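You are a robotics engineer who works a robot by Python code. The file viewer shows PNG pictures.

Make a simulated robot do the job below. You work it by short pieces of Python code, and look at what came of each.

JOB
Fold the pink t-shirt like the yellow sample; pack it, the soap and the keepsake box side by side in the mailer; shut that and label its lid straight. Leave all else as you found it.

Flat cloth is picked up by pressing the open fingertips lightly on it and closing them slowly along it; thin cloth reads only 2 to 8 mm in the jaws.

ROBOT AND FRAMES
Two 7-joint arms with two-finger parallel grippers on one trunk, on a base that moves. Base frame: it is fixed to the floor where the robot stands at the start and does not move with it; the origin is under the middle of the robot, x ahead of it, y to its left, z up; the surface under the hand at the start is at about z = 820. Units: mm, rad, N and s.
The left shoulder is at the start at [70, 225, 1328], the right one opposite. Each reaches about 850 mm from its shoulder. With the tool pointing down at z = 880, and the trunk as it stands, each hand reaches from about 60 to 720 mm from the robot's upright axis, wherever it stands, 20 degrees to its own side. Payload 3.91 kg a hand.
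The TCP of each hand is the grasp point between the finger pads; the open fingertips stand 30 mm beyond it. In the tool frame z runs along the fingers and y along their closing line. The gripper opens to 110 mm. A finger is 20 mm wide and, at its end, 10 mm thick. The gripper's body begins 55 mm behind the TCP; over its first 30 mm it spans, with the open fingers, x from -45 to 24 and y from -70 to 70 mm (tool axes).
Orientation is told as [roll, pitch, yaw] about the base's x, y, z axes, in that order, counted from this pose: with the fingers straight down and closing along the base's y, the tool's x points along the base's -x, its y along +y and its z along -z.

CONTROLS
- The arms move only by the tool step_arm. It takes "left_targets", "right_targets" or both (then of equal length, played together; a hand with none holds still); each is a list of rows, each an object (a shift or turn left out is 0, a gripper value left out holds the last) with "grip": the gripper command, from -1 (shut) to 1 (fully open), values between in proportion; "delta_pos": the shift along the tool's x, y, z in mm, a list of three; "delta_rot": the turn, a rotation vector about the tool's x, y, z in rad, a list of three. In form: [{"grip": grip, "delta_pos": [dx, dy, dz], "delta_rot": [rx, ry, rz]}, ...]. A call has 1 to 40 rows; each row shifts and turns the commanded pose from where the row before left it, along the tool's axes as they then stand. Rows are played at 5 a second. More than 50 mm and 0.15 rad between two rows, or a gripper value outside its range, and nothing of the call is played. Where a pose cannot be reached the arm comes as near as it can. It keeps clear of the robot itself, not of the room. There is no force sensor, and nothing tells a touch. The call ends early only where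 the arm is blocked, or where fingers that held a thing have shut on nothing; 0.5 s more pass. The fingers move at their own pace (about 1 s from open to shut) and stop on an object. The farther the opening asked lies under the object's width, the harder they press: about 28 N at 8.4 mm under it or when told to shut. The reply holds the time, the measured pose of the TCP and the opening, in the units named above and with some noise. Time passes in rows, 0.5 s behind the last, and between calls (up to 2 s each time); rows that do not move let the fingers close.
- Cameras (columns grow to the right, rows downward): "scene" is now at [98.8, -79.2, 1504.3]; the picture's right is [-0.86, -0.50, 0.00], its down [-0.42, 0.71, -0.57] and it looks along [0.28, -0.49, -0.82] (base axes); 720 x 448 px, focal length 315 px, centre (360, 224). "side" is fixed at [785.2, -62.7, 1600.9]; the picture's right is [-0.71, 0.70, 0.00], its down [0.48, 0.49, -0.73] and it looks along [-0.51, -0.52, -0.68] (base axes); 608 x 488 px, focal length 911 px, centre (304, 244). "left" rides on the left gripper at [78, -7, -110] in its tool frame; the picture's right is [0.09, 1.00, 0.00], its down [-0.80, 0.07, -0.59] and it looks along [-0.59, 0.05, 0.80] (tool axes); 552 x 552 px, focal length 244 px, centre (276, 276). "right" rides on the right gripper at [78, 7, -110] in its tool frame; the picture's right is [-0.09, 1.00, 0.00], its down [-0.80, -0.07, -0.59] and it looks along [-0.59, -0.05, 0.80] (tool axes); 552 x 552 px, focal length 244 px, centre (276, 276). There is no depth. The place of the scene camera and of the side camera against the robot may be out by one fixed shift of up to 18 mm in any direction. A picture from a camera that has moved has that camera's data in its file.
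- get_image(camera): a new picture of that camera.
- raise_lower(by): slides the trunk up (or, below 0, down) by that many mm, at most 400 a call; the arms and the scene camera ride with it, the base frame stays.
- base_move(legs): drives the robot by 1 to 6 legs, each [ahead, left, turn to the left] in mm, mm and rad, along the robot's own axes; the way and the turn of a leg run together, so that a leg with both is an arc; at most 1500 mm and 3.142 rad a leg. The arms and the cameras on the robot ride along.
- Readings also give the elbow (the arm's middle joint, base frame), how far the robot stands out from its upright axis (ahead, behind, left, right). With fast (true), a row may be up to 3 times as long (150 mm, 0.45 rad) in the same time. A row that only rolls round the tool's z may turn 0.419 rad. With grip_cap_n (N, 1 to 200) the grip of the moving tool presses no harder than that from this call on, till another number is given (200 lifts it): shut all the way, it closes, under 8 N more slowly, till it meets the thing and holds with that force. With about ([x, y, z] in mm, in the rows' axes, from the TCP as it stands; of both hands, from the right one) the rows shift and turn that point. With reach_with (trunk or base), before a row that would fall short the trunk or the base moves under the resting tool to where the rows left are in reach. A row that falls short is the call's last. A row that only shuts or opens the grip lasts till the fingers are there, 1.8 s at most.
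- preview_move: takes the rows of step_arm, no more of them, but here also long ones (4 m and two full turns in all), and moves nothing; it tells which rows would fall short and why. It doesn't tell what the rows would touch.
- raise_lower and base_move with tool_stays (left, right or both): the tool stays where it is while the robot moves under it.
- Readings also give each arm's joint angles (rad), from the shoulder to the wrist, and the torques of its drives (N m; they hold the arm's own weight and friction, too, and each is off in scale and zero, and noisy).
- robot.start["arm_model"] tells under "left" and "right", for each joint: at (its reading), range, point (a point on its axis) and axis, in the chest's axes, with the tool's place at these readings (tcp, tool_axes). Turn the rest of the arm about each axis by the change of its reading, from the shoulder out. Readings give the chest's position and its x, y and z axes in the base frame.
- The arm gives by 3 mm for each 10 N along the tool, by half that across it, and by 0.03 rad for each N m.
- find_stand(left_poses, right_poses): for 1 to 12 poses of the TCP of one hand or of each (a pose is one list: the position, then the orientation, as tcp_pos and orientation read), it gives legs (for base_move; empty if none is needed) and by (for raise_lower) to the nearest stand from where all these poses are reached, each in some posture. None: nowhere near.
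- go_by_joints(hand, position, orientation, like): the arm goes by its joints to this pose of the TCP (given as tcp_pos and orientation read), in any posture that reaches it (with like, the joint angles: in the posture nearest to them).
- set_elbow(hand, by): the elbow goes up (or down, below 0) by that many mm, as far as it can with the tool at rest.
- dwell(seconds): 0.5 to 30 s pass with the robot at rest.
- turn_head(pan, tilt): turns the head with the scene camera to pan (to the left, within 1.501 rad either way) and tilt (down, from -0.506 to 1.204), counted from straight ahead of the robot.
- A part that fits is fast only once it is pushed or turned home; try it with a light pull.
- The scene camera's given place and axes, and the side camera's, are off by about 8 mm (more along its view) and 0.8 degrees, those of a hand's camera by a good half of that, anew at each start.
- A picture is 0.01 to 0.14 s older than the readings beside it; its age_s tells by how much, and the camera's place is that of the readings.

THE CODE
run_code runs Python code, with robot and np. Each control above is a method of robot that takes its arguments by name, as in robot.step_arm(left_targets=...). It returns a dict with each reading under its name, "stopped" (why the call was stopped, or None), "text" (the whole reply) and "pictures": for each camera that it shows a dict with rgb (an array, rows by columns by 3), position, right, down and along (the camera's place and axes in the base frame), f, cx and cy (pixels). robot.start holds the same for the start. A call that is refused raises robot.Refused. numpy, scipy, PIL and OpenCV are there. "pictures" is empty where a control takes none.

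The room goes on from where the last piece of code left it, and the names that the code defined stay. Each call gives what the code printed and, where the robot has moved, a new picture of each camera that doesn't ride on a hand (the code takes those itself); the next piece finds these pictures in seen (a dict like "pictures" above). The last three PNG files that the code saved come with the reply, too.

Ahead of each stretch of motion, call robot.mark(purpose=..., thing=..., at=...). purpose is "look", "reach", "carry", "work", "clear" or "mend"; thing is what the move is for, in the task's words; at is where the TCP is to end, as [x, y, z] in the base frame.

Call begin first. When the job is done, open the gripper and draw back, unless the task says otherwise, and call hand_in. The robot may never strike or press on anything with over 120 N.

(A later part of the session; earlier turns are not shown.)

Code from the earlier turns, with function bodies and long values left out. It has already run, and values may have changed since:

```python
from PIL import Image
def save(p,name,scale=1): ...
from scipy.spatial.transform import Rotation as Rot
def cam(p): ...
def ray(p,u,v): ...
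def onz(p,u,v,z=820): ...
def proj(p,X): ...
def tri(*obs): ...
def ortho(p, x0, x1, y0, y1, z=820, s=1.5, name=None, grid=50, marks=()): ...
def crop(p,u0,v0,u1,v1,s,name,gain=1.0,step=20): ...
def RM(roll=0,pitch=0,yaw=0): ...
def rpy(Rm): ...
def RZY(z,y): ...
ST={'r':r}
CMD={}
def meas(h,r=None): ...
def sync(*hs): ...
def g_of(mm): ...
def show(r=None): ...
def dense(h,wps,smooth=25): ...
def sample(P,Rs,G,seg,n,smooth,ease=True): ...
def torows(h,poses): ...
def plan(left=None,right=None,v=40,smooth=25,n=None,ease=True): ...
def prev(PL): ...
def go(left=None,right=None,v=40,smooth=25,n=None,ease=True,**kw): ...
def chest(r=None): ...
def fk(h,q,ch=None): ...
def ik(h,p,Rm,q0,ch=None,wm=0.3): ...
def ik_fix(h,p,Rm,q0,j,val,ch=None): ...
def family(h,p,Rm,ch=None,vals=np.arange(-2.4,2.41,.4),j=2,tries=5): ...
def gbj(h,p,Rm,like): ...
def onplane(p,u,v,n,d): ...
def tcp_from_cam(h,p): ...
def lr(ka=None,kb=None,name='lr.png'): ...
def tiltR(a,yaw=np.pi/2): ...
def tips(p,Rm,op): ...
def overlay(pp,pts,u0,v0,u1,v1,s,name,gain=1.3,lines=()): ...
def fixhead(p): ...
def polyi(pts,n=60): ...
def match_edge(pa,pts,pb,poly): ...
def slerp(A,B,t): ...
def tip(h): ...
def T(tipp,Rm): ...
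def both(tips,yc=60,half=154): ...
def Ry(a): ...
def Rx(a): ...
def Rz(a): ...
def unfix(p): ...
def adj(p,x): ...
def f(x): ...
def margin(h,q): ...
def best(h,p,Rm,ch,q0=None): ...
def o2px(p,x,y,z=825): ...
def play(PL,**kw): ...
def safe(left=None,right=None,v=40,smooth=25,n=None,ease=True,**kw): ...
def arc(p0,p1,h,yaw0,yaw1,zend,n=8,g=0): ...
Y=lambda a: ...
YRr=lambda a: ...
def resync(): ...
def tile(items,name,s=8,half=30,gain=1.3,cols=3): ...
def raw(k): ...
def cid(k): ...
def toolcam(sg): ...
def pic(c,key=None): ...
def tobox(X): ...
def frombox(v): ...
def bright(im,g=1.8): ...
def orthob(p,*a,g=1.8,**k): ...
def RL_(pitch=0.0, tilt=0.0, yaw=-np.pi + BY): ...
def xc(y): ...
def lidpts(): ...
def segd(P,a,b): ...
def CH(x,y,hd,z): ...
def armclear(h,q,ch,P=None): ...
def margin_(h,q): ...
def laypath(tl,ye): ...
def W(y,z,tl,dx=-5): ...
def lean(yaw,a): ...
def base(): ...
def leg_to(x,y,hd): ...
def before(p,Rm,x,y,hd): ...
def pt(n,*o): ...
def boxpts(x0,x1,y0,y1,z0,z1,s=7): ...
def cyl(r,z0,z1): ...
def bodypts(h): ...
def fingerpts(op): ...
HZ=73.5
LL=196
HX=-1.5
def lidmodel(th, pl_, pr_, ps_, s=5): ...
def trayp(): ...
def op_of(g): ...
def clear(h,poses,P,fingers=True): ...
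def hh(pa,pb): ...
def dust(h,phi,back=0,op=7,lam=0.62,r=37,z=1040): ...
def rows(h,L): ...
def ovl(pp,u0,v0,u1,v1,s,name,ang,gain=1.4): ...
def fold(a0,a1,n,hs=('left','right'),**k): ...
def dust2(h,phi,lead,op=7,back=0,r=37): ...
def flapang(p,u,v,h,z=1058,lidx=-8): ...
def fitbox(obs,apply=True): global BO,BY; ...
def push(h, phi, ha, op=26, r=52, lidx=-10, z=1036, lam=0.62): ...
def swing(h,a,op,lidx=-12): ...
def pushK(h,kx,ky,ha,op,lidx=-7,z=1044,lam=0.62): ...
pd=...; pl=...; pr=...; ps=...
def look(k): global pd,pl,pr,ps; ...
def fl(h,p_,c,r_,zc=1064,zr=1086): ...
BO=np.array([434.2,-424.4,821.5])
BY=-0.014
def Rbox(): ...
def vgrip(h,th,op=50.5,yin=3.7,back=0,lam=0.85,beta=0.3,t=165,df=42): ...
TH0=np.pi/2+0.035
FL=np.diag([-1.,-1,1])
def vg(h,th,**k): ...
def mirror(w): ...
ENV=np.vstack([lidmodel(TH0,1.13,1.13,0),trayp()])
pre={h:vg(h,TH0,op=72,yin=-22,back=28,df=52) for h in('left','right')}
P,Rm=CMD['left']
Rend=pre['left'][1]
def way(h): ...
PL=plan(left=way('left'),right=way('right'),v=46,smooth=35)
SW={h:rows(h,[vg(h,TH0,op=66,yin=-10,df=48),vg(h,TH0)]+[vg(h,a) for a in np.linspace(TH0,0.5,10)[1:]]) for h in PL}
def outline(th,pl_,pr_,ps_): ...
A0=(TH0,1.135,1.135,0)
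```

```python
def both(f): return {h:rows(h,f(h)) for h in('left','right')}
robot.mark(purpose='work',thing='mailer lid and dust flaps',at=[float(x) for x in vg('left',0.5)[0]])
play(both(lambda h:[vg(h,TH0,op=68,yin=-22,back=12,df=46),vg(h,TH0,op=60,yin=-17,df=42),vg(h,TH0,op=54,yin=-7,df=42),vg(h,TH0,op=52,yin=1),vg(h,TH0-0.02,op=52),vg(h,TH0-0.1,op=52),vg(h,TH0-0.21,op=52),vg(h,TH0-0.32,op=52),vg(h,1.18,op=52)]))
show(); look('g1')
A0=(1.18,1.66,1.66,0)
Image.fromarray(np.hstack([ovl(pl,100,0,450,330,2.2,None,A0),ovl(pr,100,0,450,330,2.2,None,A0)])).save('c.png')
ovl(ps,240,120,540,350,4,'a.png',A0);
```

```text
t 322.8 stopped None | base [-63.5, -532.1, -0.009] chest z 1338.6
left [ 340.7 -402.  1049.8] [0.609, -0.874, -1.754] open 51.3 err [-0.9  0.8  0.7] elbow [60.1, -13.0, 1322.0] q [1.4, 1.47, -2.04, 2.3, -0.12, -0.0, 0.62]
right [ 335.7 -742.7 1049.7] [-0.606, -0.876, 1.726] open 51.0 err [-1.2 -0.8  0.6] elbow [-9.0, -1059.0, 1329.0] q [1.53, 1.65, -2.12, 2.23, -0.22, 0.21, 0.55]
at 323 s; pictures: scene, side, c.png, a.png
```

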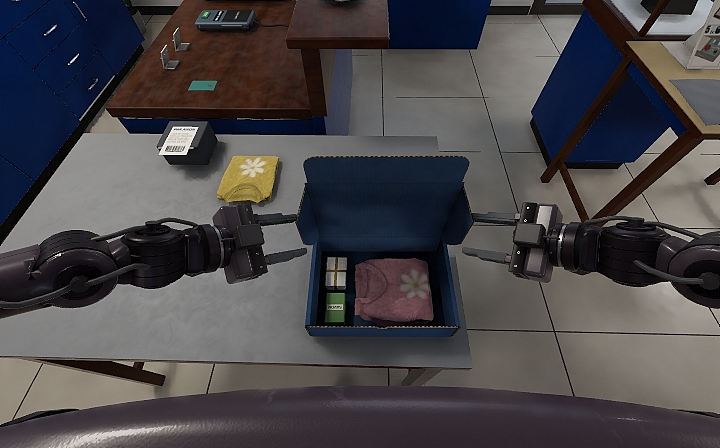

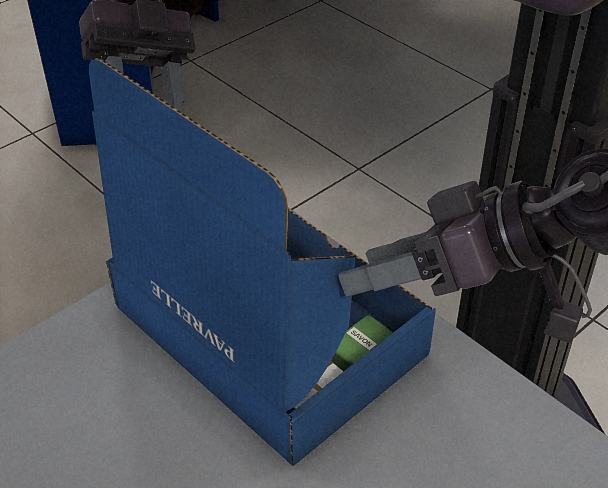

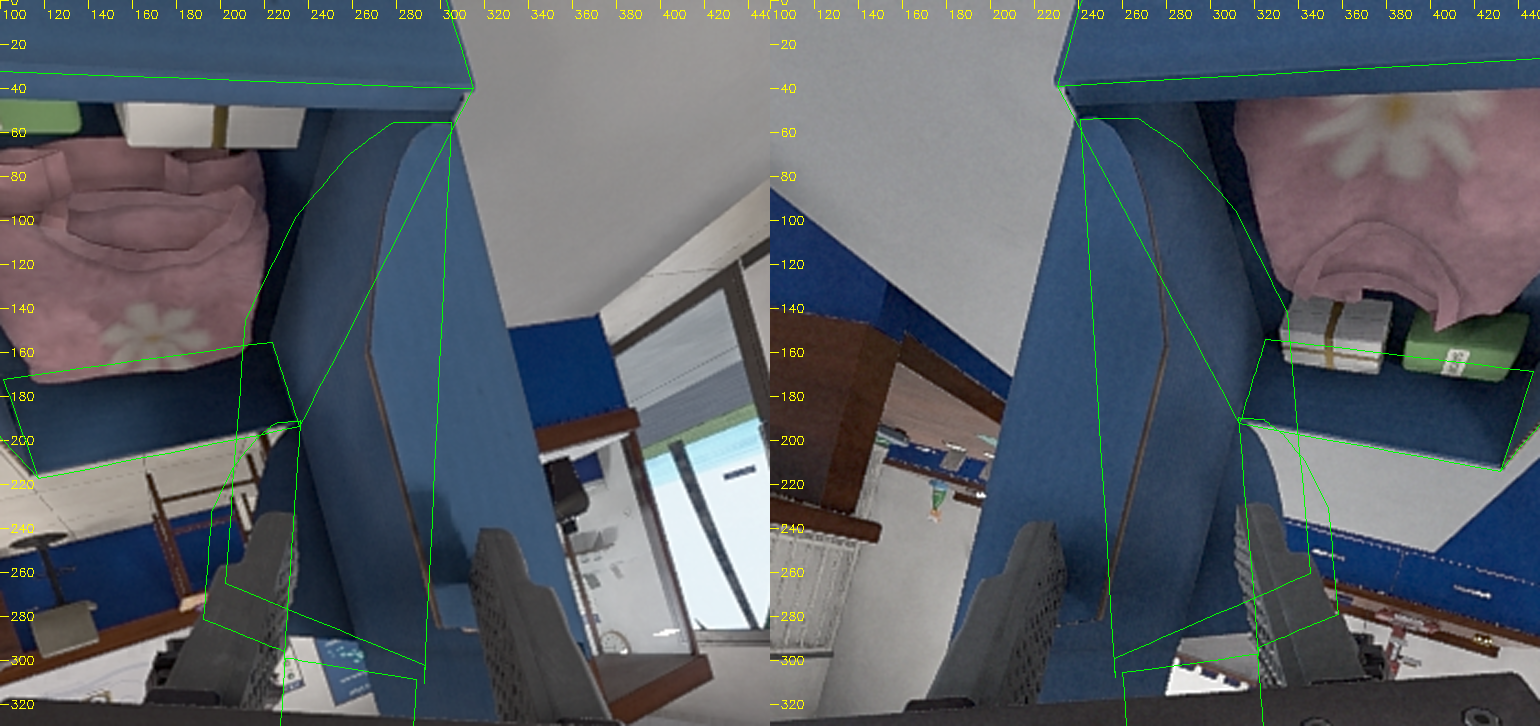

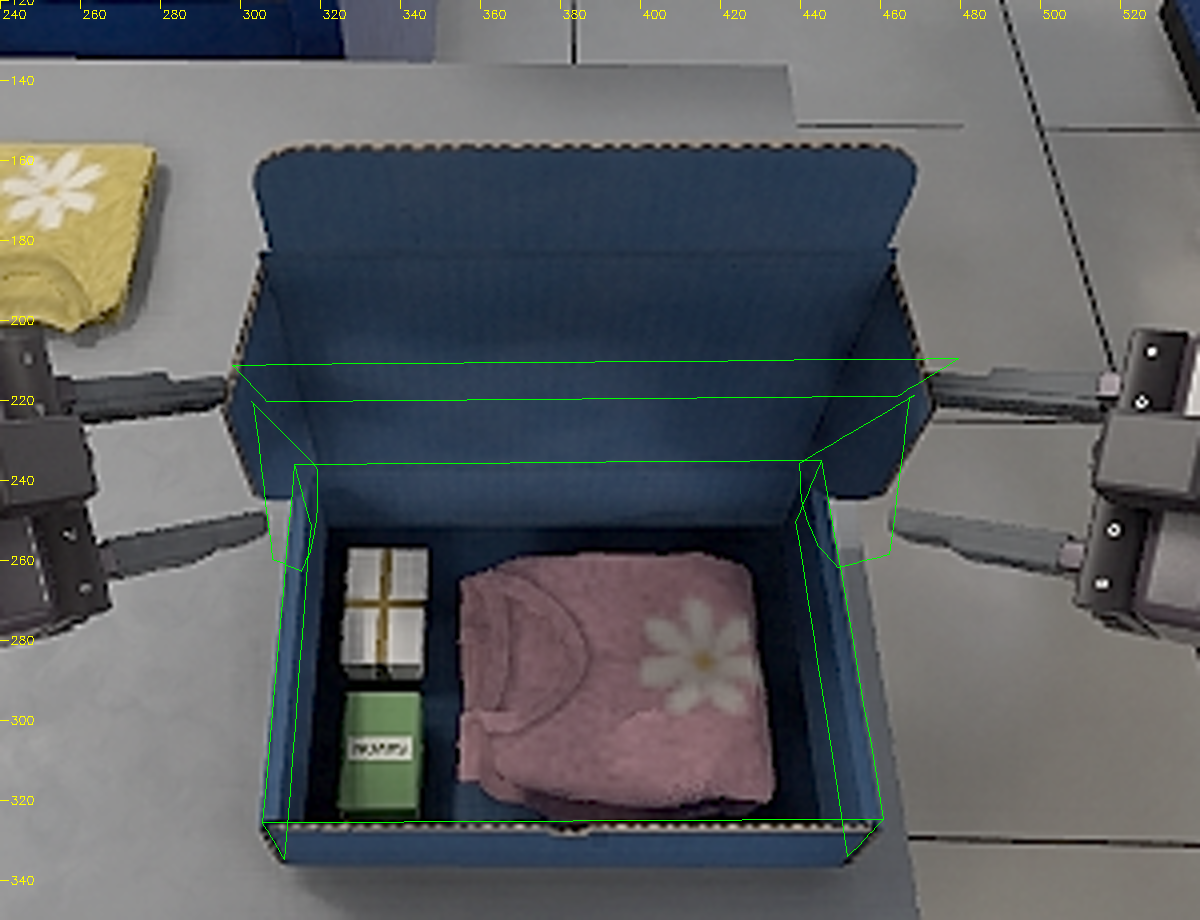

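```python
def vg(h,th,op=39,yin=3.7,back=0,lam=0.85,beta=-0.3,t=165,df=44):
    s=1 if h=='left' else -1
    a=np.array([-np.cos(th),0,np.sin(th)]); n=np.array([-np.sin(th),0,-np.cos(th)]); ey=np.array([0,s*1.,0]); H=np.array([HX,0,HZ])
    K=H+t*a+df*n+[0,(-11.5-yin) if s>0 else (-287+yin),0]
    er=np.cos(beta)*ey+np.sin(beta)*n; tz=-np.sin(lam)*er-np.cos(lam)*a; tx=np.cos(lam)*er-np.sin(lam)*a
    Rm=np.stack([tx,np.cross(tz,tx),tz],1); sg=np.sign(Rm[:,1]@n)
    p=K-Rm@[-10,sg*(op/2+9),30+back]
    return (frombox(p),Rbox()@Rm,op)
def lidco(X,th):
    v=tobox(X)-[HX,0,HZ]; return np.array([v@[-np.cos(th),0,np.sin(th)],v[1],v@[-np.sin(th),0,-np.cos(th)]])
TH1=np.pi/2+0.02
for h in('left','right'):
    p,Rm,op=vg(h,TH1)
    print(h,[np.round(lidco(p+Rm@[x,y,30],TH1),1).tolist() for x in(-10,10) for y in(-op/2-9,-op/2,op/2,op/2+9)])
ENV=np.vstack([lidmodel(TH1,1.13,1.13,0),trayp()])
W_={h:[vg(h,1.28,op=56,yin=-42,beta=0.15,df=52),vg(h,1.5,op=60,yin=-44,beta=-0.15,df=50),vg(h,TH1,op=58,yin=-30,df=48)] for h in('left','right')}
PL=plan(left=W_['left'],right=W_['right'],v=46,smooth=15)
print(clear('left',PL['left'],ENV))
SW=both(lambda h:[vg(h,TH1,op=52,yin=-19,df=46),vg(h,TH1,op=46,yin=-8,df=45),vg(h,TH1,op=43,yin=1),vg(h,TH1,op=40)]+[vg(h,a) for a in np.linspace(TH1,0.5,10)[1:]])
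print([np.round(lidco(p+Rm@[-10,np.sign(Rm[0,1])*op_of(g)/2,30],TH1),1).tolist() for p,Rm,g in PL['left'][-1:]+SW['left'][:4]])
print(clear('left',SW['left'],trayp()))
prev({h:PL[h]+SW[h] for h in PL})
```

```text
left [[165.0, -15.2, 44.0], [165.0, -17.9, 35.4], [165.0, -29.4, -1.9], [165.0, -32.0, -10.5], [150.0, -2.6, 40.1], [150.0, -5.2, 31.5], [150.0, -16.8, -5.8], [150.0, -19.4, -14.4]]
right [[165.0, -266.5, -10.5], [165.0, -269.1, -1.9], [165.0, -280.6, 35.4], [165.0, -283.3, 44.0], [150.0, -279.1, -14.4], [150.0, -281.7, -5.8], [150.0, -293.3, 31.5], [150.0, -295.9, 40.1]]
[(75, 1), (88, 20), (94, 33), (92, 24), (93, 19), (85, 15), (75, 11), (72, 9)]
[[165.0, -1.3, -16.0], [165.0, -10.5, -12.3], [165.0, -19.8, -7.5], [165.0, -27.9, -5.7], [165.0, -29.7, -2.8]]
[(210, 150), (206, 149), (203, 149), (203, 149), (203, 144), (194, 136), (181, 126), (168, 115), (152, 101), (136, 86), (116, 70), (97, 53), (79, 35)]
21 rows: every row is in reach
at 323 s; pictures: scene, side
```

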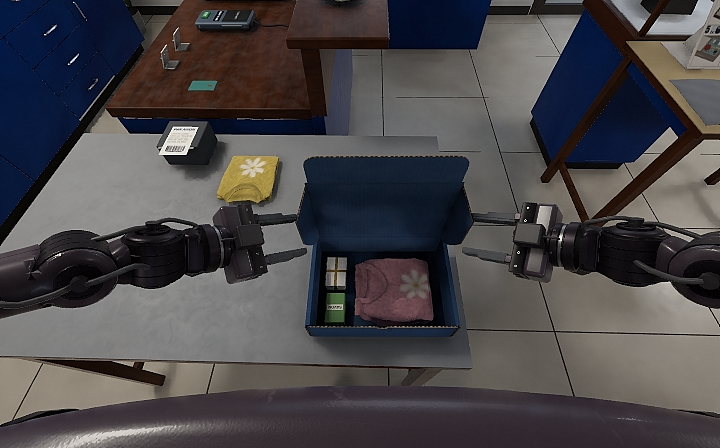

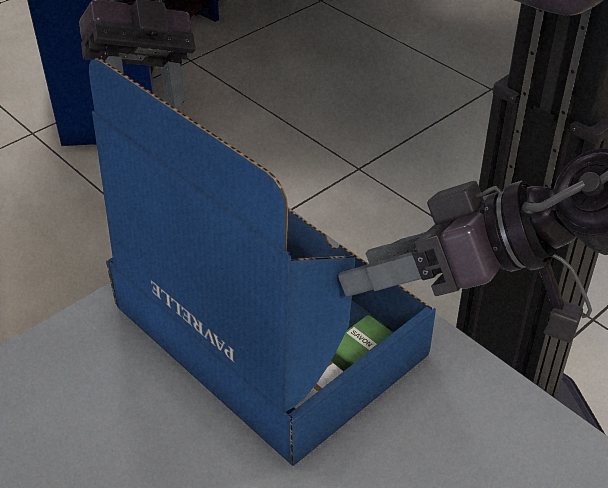

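```python
robot.mark(purpose='mend',thing='mailer lid and dust flaps',at=[float(x) for x in vg('left',TH1)[0]])
play({h:PL[h]+SW[h][:4] for h in PL}); show(); look('g2')
A0=(TH1,1.66,1.66,0)
Image.fromarray(np.hstack([ovl(pl,100,0,450,330,2.2,None,A0),ovl(pr,100,0,450,330,2.2,None,A0)])).save('c.png')
ovl(ps,240,120,540,350,4,'a.png',A0);
```

```text
t 325.6 stopped None | base [-63.5, -532.1, -0.009] chest z 1338.2
left [ 428.3 -417.  1072.9] [-0.037, -0.846, -1.864] open 40.1 err [-0.3  3.3  0.5] elbow [225.0, -101.0, 1352.0] q [1.67, 0.84, -1.94, 1.57, -0.83, 0.82, 0.63]
right [ 424.2 -730.6 1072. ] [0.033, -0.852, 1.838] open 40.5 err [-0.1 -3.7 -0.4] elbow [193.0, -990.0, 1359.0] q [1.72, 0.92, -2.02, 1.5, -0.93, 0.92, 0.45]
at 326 s; pictures: scene, side, c.png, a.png
```

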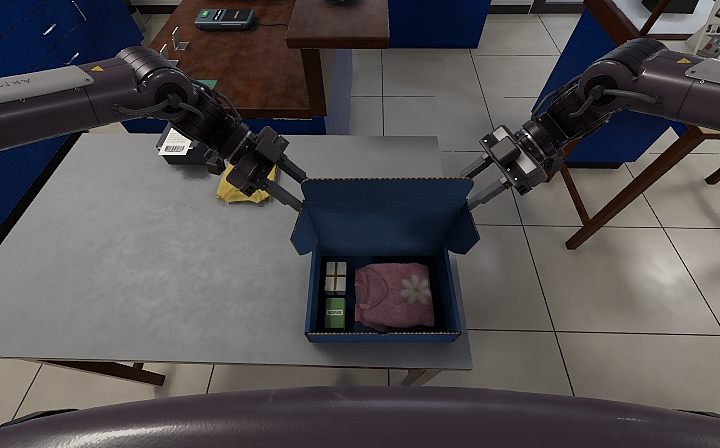

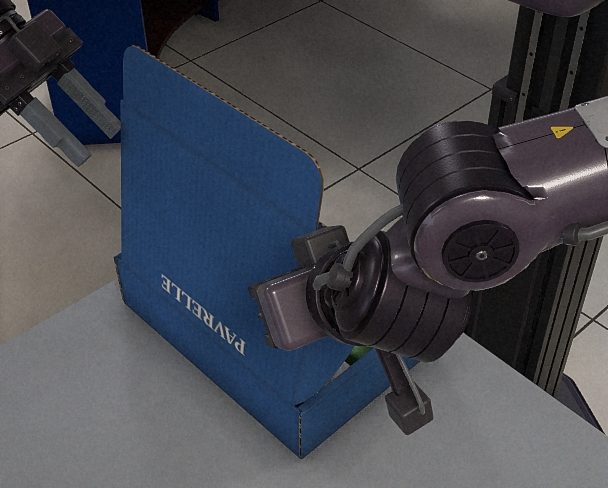

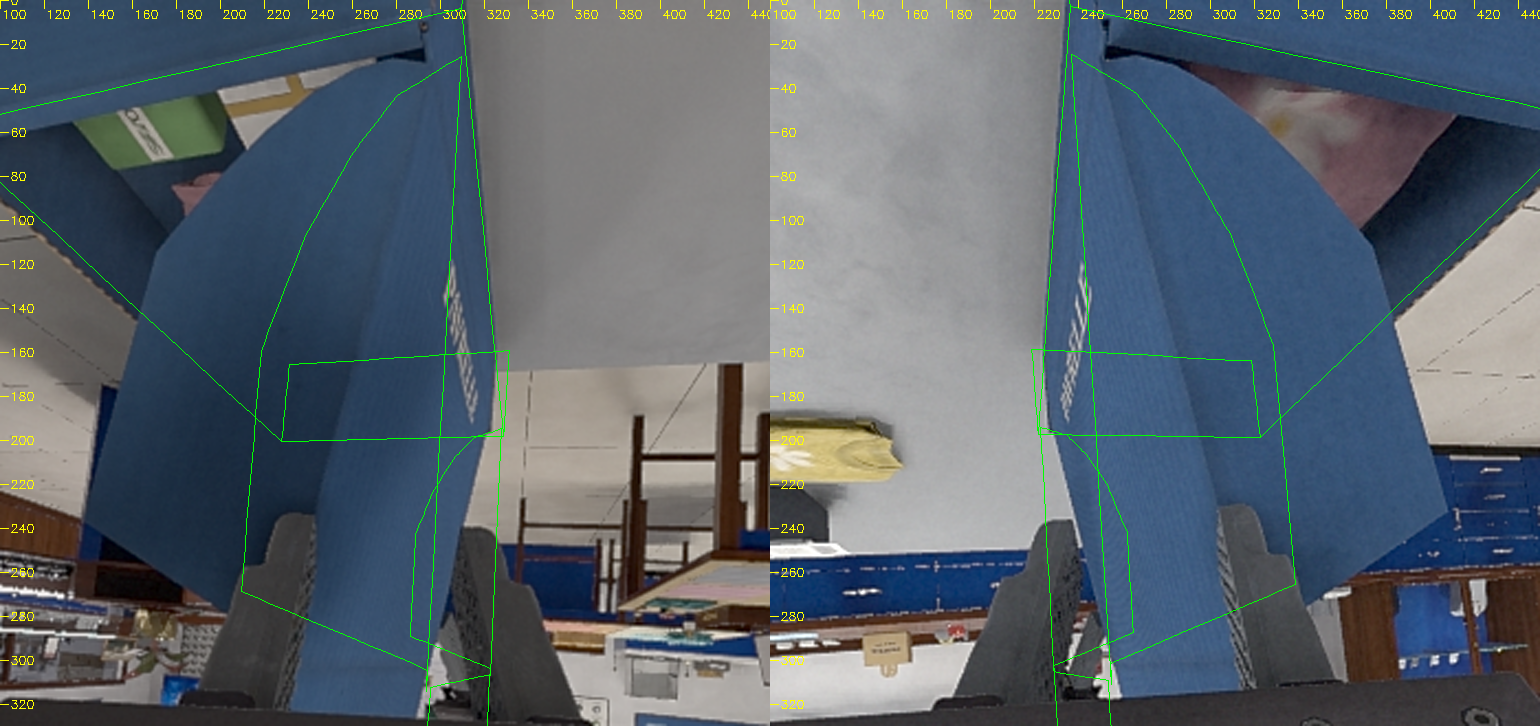

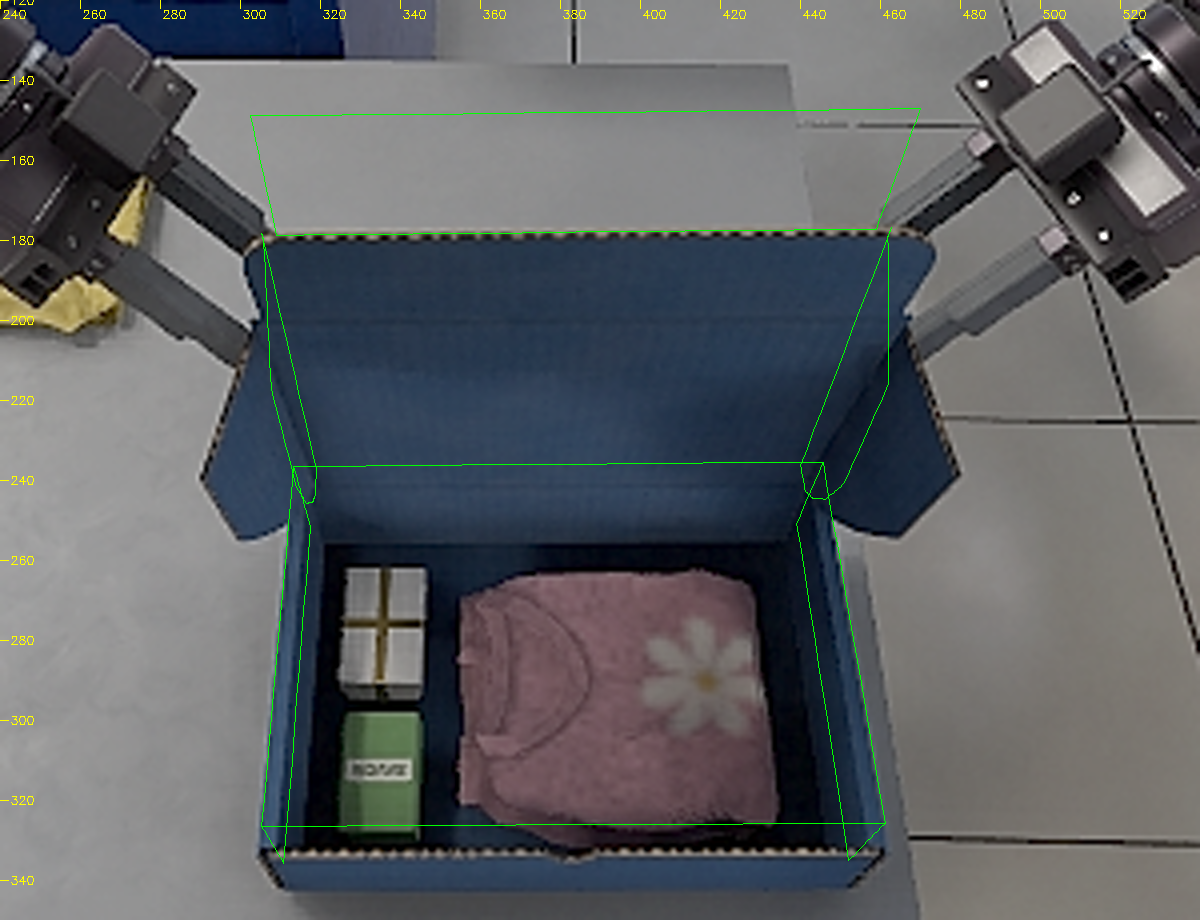

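```python
BO=BO+Rz(BY)@[-12.5,0,0]
def pinch(h,th,phi,op=7,back=0,lam=0.3,r=38,t=145,lead=0):
    s=1 if h=='left' else -1
    a=np.array([-np.cos(th),0,np.sin(th)]); n=np.array([-np.sin(th),0,-np.cos(th)]); ey=np.array([0,s*1.,0]); H=np.array([HX,0,HZ])
    er=np.cos(phi)*ey+np.sin(phi)*n; K=H+t*a+[0,-12.9 if s>0 else -285.6,0]+r*er
    er=np.cos(phi+lead)*ey+np.sin(phi+lead)*n
    tz=-np.sin(lam)*er-np.cos(lam)*a; tx=-np.cos(lam)*er+np.sin(lam)*a
    Rm=np.stack([tx,np.cross(tz,tx),tz],1)
    return (frombox(K-(30+back)*tz),Rbox()@Rm,op)
TH2=np.pi/2-0.03
ENV=np.vstack([lidmodel(TH2,1.13,1.13,0),lidmodel(TH2-0.1,1.13,1.13,0),trayp()])
def way(h):
    s=1 if h=='left' else -1; P,Rm=CMD[h]; e=pinch(h,TH2,1.13,op=34,back=62)
    def B(x,y,z): v=frombox((x,y if s>0 else -298.5-y,0)); v[2]=z; return v
    return [(P+[2,s*22,14],slerp(Rm,e[1],0.03),40),(B(-5,62,1125),slerp(Rm,e[1],0.3),36),(B(-40,45,1140),slerp(Rm,e[1],0.7),34),e]
PL=plan(left=way('left'),right=way('right'),v=46,smooth=25)
print(clear('left',PL['left'],ENV))
SW=both(lambda h:[pinch(h,TH2,1.13,op=20)]+[pinch(h,TH2,a,op=3) for a in (1.3,1.47,1.63)]+[pinch(h,a,1.63,op=3) for a in np.linspace(TH2,0.58,9)[1:]])
print(hh(SW['left'],SW['right']))
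print([clear('left',[SW['left'][i+3]],np.vstack([lidmodel(a,1.63,1.63,0),trayp()]),False)[0] for i,a in enumerate(np.linspace(TH2,.58,9))])
rr=prev({h:PL[h]+SW[h] for h in PL})
```

```text
[(60, 3), (70, 17), (74, 26), (76, 33), (77, 39), (72, 41), (62, 38), (55, 37), (52, 34), (50, 33), (50, 33), (49, 29), (45, 23), (42, 22), (43, 26), (46, 29), (47, 30)]
[179, 158, 141, 121, 121, 121, 121, 121, 121, 121, 121, 121]
[30, 30, 30, 30, 30, 30, 30, 30, 30]
29 rows: left hand would fall short: row 25, 26, 27, 28, 29 (row 25: the arm would meet the robot's body; short by 4.0 mm and 0.017 rad; another posture of the arm reaches the last pose; with reach_with the robot looks for a place from which the rows are in reach)
right hand would fall short: row 25, 26, 27, 28, 29 (row 25: joint 4, 5 at its end (1 is at the shoulder); short by 5.0 mm and 0.035 rad; another posture of the arm reaches the last pose; with reach_with the robot looks for a place from which the rows are in reach)
at 326 s; pictures: scene, side
```

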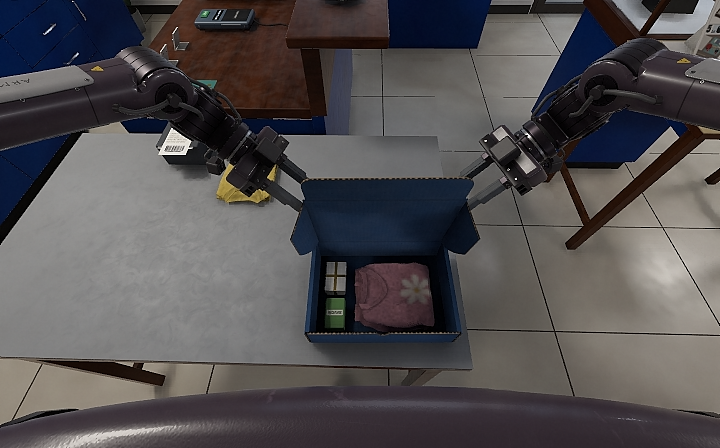

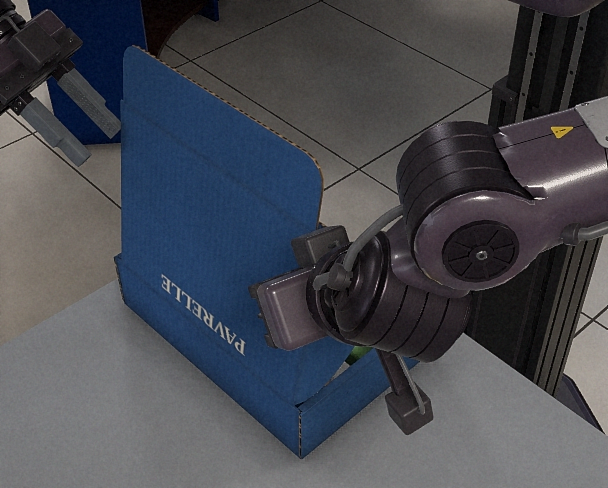

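```python
for bx,by,z in ((-63,-532,1440),(-130,-560,1340),(-130,-560,1440),(-180,-570,1340),(-180,-570,1420),(-230,-570,1340)):
    ch=CH(bx,by,0,z); o=[]
    for th,phi in ((TH2,1.13),(TH2,1.63),(1.25,1.63),(1.0,1.63),(0.8,1.63),(0.55,1.63)):
        p,Rm,_=pinch('left',th,phi); bb=None
        for v in (-2.3,-2.0,-1.7,-1.4,-1.1):
            q,e=ik_fix('left',p,Rm,np.array([1.5,0.8,v,2.0,-1.0,-0.6,0]),2,v,ch); m=margin_('left',q)-e/100
            if bb is None or m>bb[0]: bb=(round(m,2),v,round(q[3],2),round(q[4],2),round(q[5],2))
        o.append(tuple(float(x) for x in bb))
    print(bx,by,z,o)
poses={h:[[float(x) for x in np.r_[p,rpy(Rm)]] for p,Rm,_ in [pinch(h,th,1.63) for th in (TH2,1.3,1.05,0.8,0.55)]] for h in('left','right')}
print(robot.find_stand(left_poses=poses['left'],right_poses=poses['right'])['text'])
```

```text
-63 -532 1440 [(0.5, -2.0, 2.01, -0.94, -0.42), (0.33, -2.0, 1.96, -1.14, -0.48), (0.38, -1.4, 2.12, -1.09, -1.3), (0.27, -2.3, 2.12, -0.59, -1.51), (0.19, -2.3, 1.92, -1.01, -1.82), (-0.21, -2.3, 1.61, -1.13, -2.01)]
-130 -560 1340 [(0.42, -2.0, 1.93, -1.04, -0.1), (0.3, -2.0, 1.9, -1.17, -0.17), (0.27, -2.3, 2.21, -0.97, -0.59), (0.22, -1.7, 2.28, -1.03, -1.35), (0.27, -2.3, 2.22, -0.83, -1.6), (-0.01, -2.3, 1.96, -1.09, -2.01)]
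-130 -560 1440 [(0.57, -2.0, 1.8, -0.89, -0.28), (0.42, -2.0, 1.77, -1.05, -0.38), (0.51, -1.7, 2.01, -0.9, -1.03), (0.51, -2.0, 2.0, 0.93, -1.14), (0.25, -1.1, 1.87, 1.0, -0.48), (-0.04, -2.3, 1.47, -1.44, -2.01)]
-180 -570 1340 [(0.45, -2.0, 1.73, -1.02, -0.03), (0.33, -2.0, 1.71, -1.14, -0.12), (0.39, -2.0, 2.04, -1.07, -0.64), (0.34, -2.0, 2.18, -0.75, -1.16), (-0.04, -2.3, 2.05, -1.46, -1.44), (0.11, -2.3, 1.86, -1.3, -1.89)]
-180 -570 1420 [(0.57, -2.0, 1.64, -0.9, -0.15), (0.43, -2.0, 1.62, -1.04, -0.26), (0.57, -2.0, 1.92, -0.86, -0.79), (0.53, -1.1, 1.98, 0.65, -0.99), (0.34, -1.1, 1.87, 0.92, -0.6), (-0.12, -2.3, 1.48, -1.47, -1.93)]
-230 -570 1340 [(0.47, -2.0, 1.5, -1.0, 0.05), (0.36, -2.0, 1.48, -1.11, -0.05), (0.48, -2.0, 1.87, -0.99, -0.56), (0.48, -2.0, 2.04, -0.67, -1.04), (0.52, -1.7, 1.99, 0.92, -1.03), (-0.09, -2.3, 1.71, -1.47, -1.78)]
legs: []
by: 0.0
at 326 s; pictures: scene, side
```

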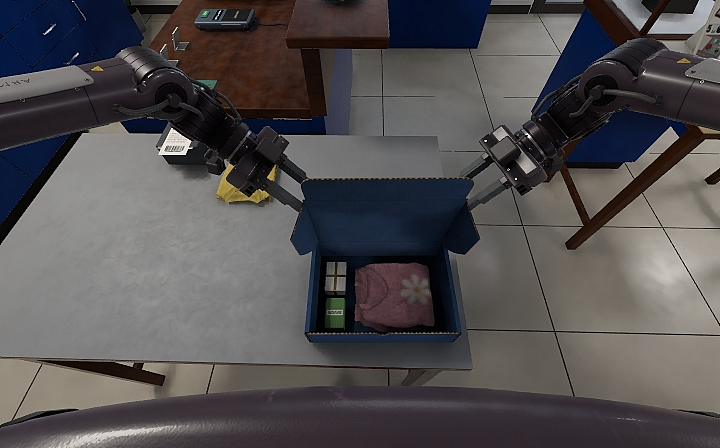

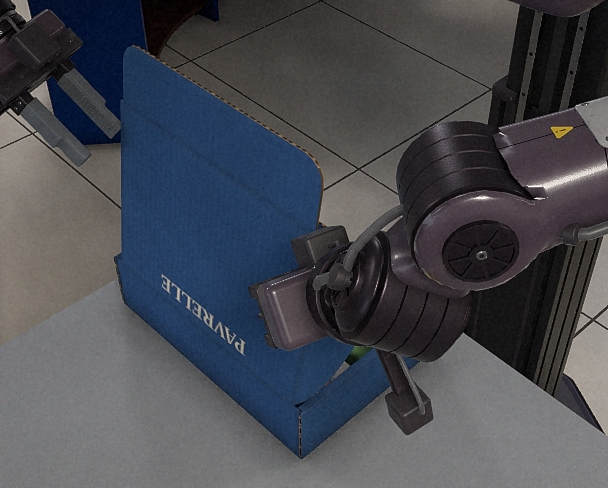

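```python
robot.mark(purpose='mend',thing='mailer dust flaps',at=[float(x) for x in pinch('left',TH2,1.13)[0]])
play(PL); show()
r=robot.base_move(legs=[leg_to(-155,-560,-0.012)],tool_stays='both'); ST['r']=r; print(r['stopped'])
r=robot.raise_lower(by=75,tool_stays='both'); ST['r']=r; print(r['stopped']); show(); sync(); look('h0')
A0=(TH2,1.135,1.135,0)
Image.fromarray(np.hstack([ovl(pl,100,0,450,330,2.2,None,A0),ovl(pr,100,0,450,330,2.2,None,A0)])).save('c.png')
ovl(pd,40,40,450,480,2.2,'a.png',A0);
```

```text
t 330.1 stopped None | base [-63.5, -532.1, -0.009] chest z 1338.6
left [ 355.  -408.  1126.2] [-0.014, 0.325, 2.681] open 33.7 err [0.5 0.4 0.2] elbow [195.0, -115.0, 1474.0] q [2.26, 0.77, -2.16, 2.31, -1.03, 0.01, -0.54]
right [ 349.6 -737.3 1126. ] [0.011, 0.325, -2.712] open 34.0 err [-0.3 -0.6 -0. ] elbow [130.0, -1015.0, 1432.0] q [2.26, 1.06, -2.18, 2.33, -1.13, -0.0, -0.79]
None
None
t 334.7 stopped None | base [-156.8, -559.4, -0.018] chest z 1414.4
left [ 353.3 -408.8 1125.8] [-0.014, 0.325, 2.679] open 33.7 err [-1.2 -0.4 -0.2] elbow [138.0, -157.0, 1509.0] q [2.04, 0.71, -2.29, 1.96, -0.84, -0.05, -0.83]
right [ 348.1 -737.8 1126.2] [0.012, 0.325, -2.714] open 34.0 err [-1.8 -1.1  0.2] elbow [119.0, -988.0, 1492.0] q [1.97, 0.77, -2.2, 1.95, -0.91, -0.08, -0.89]
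at 335 s; pictures: scene, side, c.png, a.png
```

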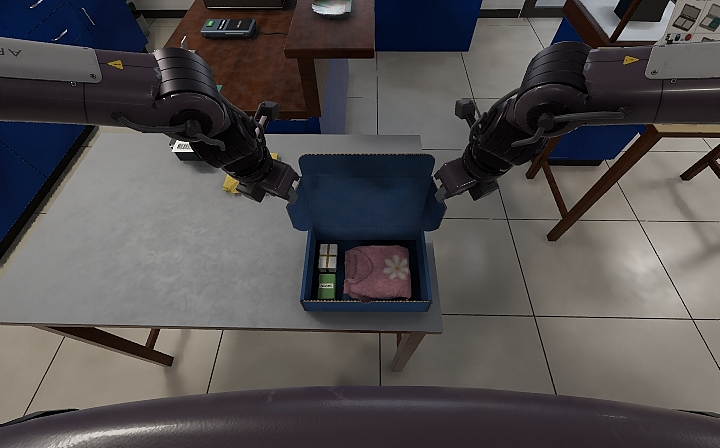

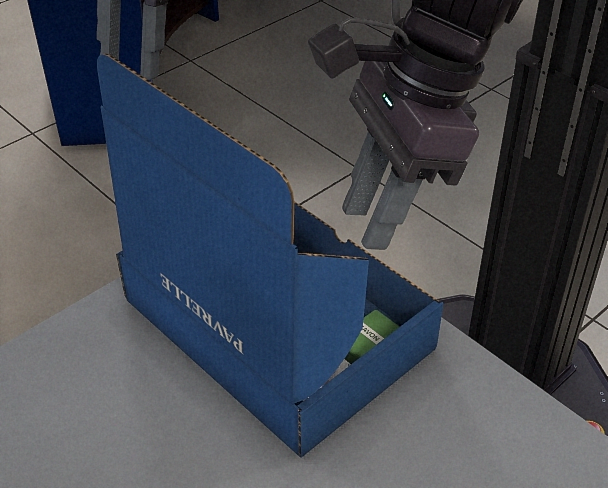

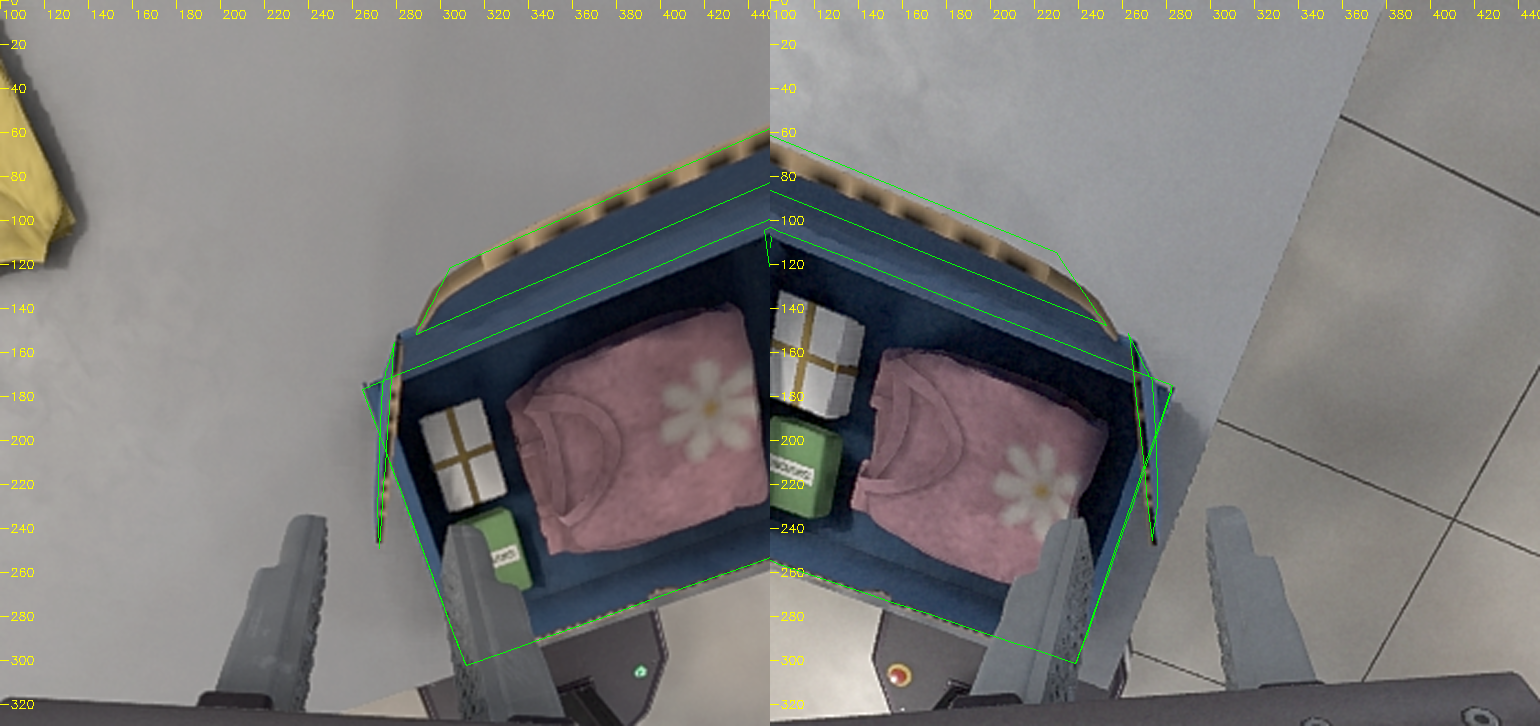

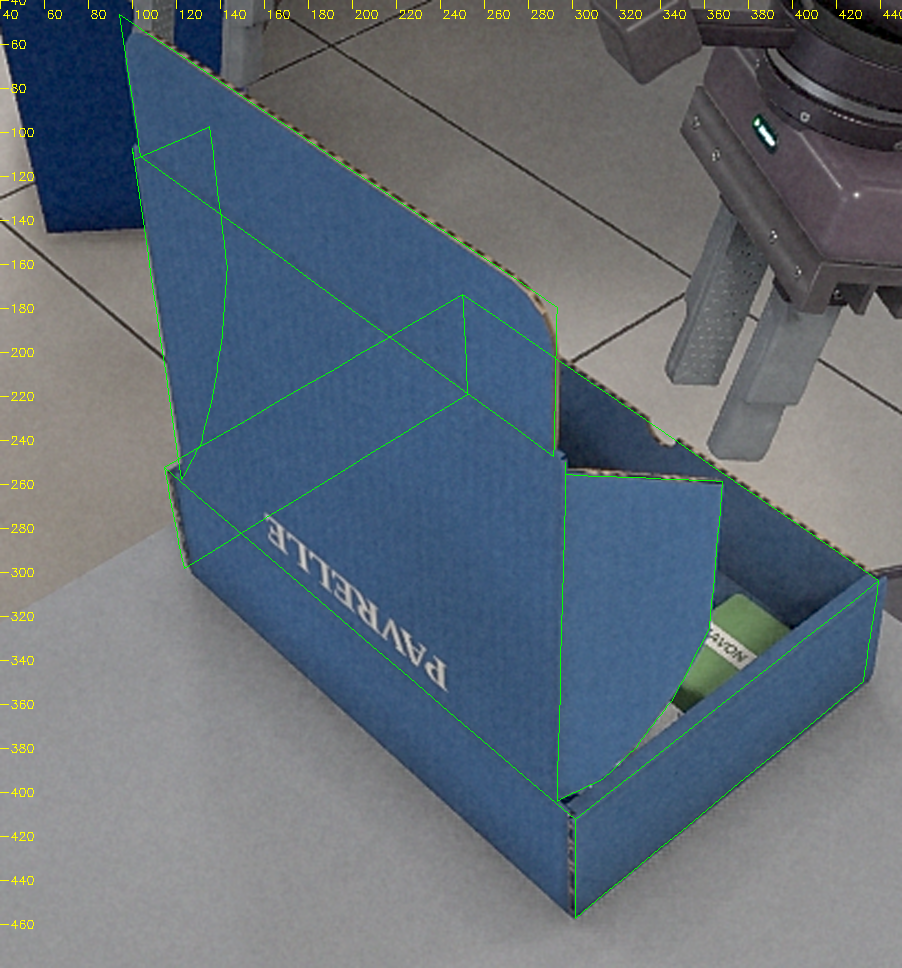

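```python
BY=-0.018; BO=BO+[0.2,-0.4,0]
for lam in (0.3,0.2):
    SW=both(lambda h:[pinch(h,TH2,1.13,op=20,lam=lam,back=30),pinch(h,TH2,1.13,op=20,lam=lam)]+[pinch(h,TH2,a,op=3,lam=lam) for a in (1.3,1.47,1.63)]+[pinch(h,a,1.63,op=3,lam=lam) for a in np.arange(TH2-0.1,0.5,-0.1)])
    print(lam,np.round(np.arange(TH2-0.1,0.5,-0.1),2)); prev(SW)
    print(clear('left',[SW['left'][4]],lidmodel(TH2,1.63,1.63,0),False))
```

```text
0.3 [1.44 1.34 1.24 1.14 1.04 0.94 0.84 0.74 0.64 0.54]
15 rows: left hand would fall short: row 14, 15 (row 14: the arm would meet the robot's body; short by 12.0 mm and 0.07 rad; another posture of the arm reaches the last pose; with reach_with the robot looks for a place from which the rows are in reach)
right hand would fall short: row 14, 15 (row 14: the arm would meet the robot's body; short by 12.0 mm and 0.07 rad; another posture of the arm reaches the last pose; with reach_with the robot looks for a place from which the rows are in reach)
[30]
0.2 [1.44 1.34 1.24 1.14 1.04 0.94 0.84 0.74 0.64 0.54]
15 rows: left hand would fall short: row 15 (row 15: the arm would meet the robot's body; short by 13.0 mm and 0.07 rad; another posture of the arm reaches the last pose; with reach_with the robot looks for a place from which the rows are in reach)
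right hand would fall short: row 12, 13, 15 (row 12: joint 3 at its end (1 is at the shoulder); short by 4.0 mm and 0.017 rad; another posture of the arm reaches the last pose; with reach_with the robot looks for a place from which the rows are in reach)
[24]
at 335 s; pictures: scene, side
```

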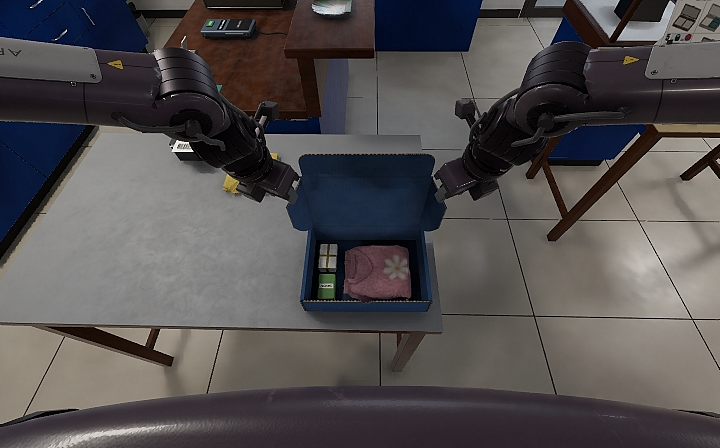

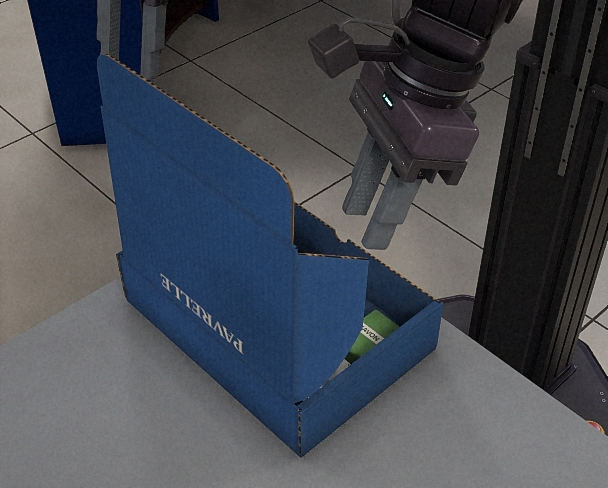

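```python
LD=0.14
def fork(h,th,phi,lead,op=6,back=0):
    p0,R0,_=pinch(h,th,phi,op,back); p1,R1,_=pinch(h,th,phi,op,back,lead=lead)
    c0=p0+15*R0[:,2]; c1=p1+15*R1[:,2]
    return (p1+(c0-c1),R1,op)
A=both(lambda h:[fork(h,TH2,1.13,0,op=22,back=45),fork(h,TH2,1.13,0,op=14,back=18),fork(h,TH2,1.13,0,op=6),fork(h,TH2,1.13,0,op=6)])
Bq=both(lambda h:[fork(h,TH2,a,l) for a,l in((1.17,0.08),(1.25,LD),(1.38,LD),(1.51,LD),(1.63,LD))])
ths=np.arange(TH2-0.06,0.72,-0.085)
C=both(lambda h:[fork(h,a,1.63,LD) for a in ths]); print(np.round(ths,2))
rr=prev({h:A[h]+Bq[h]+C[h] for h in A}); print(clear('left',Bq['left'][-1:],lidmodel(TH2,1.63,1.63,0),False),hh(Bq['left'][-1:],Bq['right'][-1:]))
robot.mark(purpose='work',thing='mailer dust flaps',at=[float(x) for x in Bq['left'][-1][0]])
play(A); play(Bq); show(); look('h1')
A0=(TH2,1.63,1.63,0)
Image.fromarray(np.hstack([ovl(pl,100,0,450,330,2.2,None,A0),ovl(pr,100,0,450,330,2.2,None,A0)])).save('c.png')
ovl(pd,40,40,450,480,2.2,'a.png',A0);
```

```text
[1.48 1.4  1.31 1.23 1.14 1.06 0.97 0.89 0.8 ]
18 rows: every row is in reach
[25] [107]
t 337.6 stopped None | base [-156.7, -559.4, -0.018] chest z 1413.5
left [ 368.1 -440.1 1067.5] [0.009, 0.33, -2.96] open 5.8 err [-0.1 -0.2  0.3] elbow [187.0, -207.0, 1436.0] q [1.69, 0.53, -2.02, 1.75, -1.1, -0.3, -0.18]
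right [ 363.7 -705.7 1067.3] [-0.005, 0.328, 2.922] open 6.1 err [0.3 0.1 0.1] elbow [174.0, -928.0, 1440.0] q [1.7, 0.53, -2.04, 1.75, -1.09, -0.29, -0.17]
at 338 s; pictures: scene, side, c.png, a.png
```

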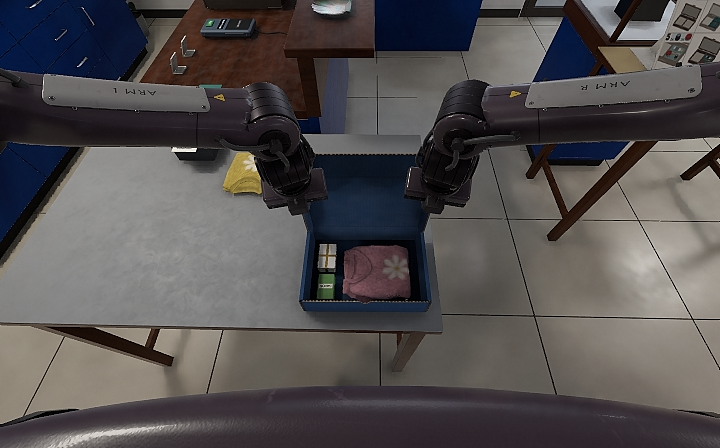

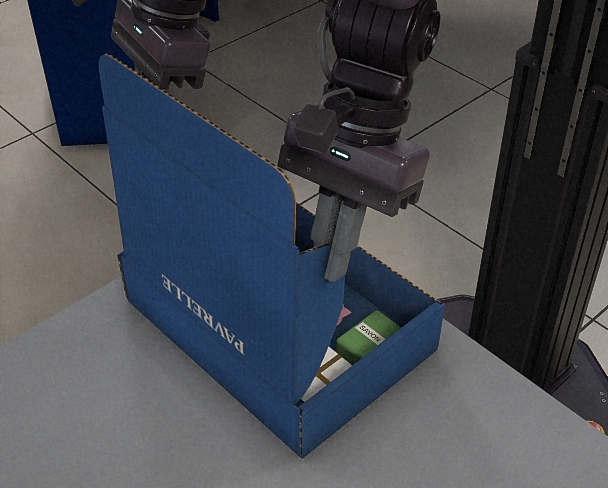

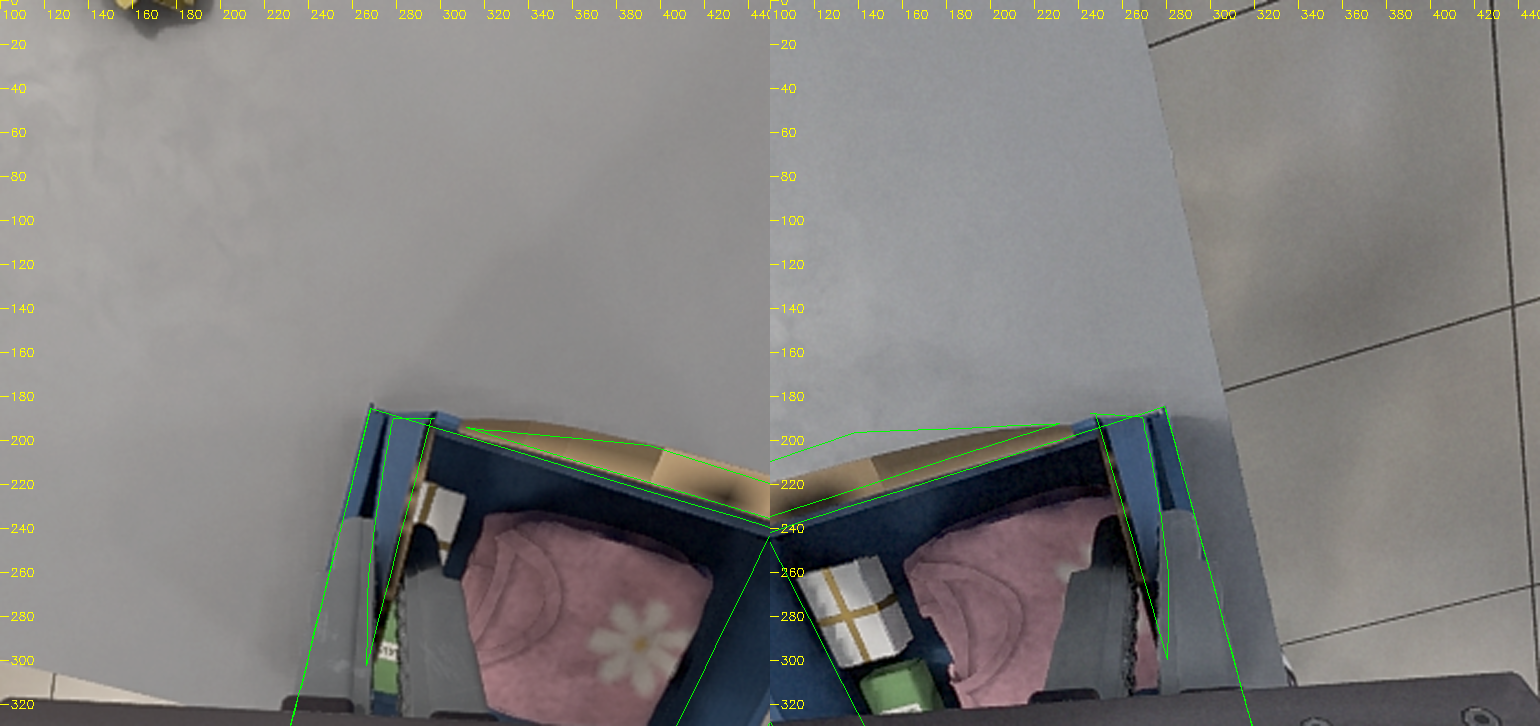

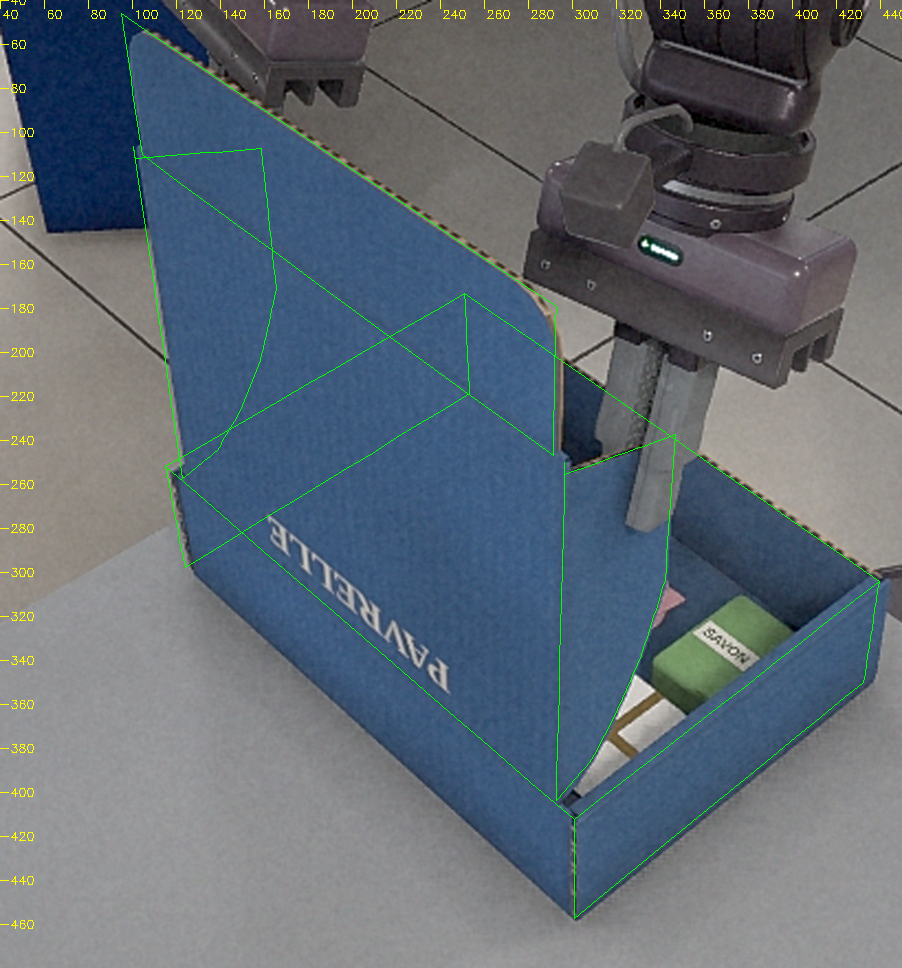

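```python
robot.mark(purpose='work',thing='mailer lid',at=[float(x) for x in C['left'][-1][0]])
play({h:C[h][:5] for h in C}); show(); look('h2')
A0=(ths[4],1.63,1.63,0)
Image.fromarray(np.hstack([ovl(pl,100,100,450,330,2.2,None,A0),ovl(pr,100,100,450,330,2.2,None,A0)])).save('c.png')
ovl(pd,60,20,470,480,2.2,'a.png',A0);
```

```text
t 339.1 stopped None | base [-156.7, -559.4, -0.018] chest z 1413.8
left [ 305.3 -438.7 1034. ] [0.108, 0.721, -2.91] open 6.1 err [0.  0.1 0.6] elbow [184.0, -200.0, 1405.0] q [1.58, 0.55, -2.21, 2.05, -0.91, -1.0, 0.01]
right [ 300.  -704.6 1033.5] [-0.112, 0.717, 2.873] open 6.5 err [-0.5  0.1  0.1] elbow [167.0, -941.0, 1406.0] q [1.59, 0.57, -2.22, 2.06, -0.87, -1.0, -0.03]
at 339 s; pictures: scene, side, c.png, a.png
```

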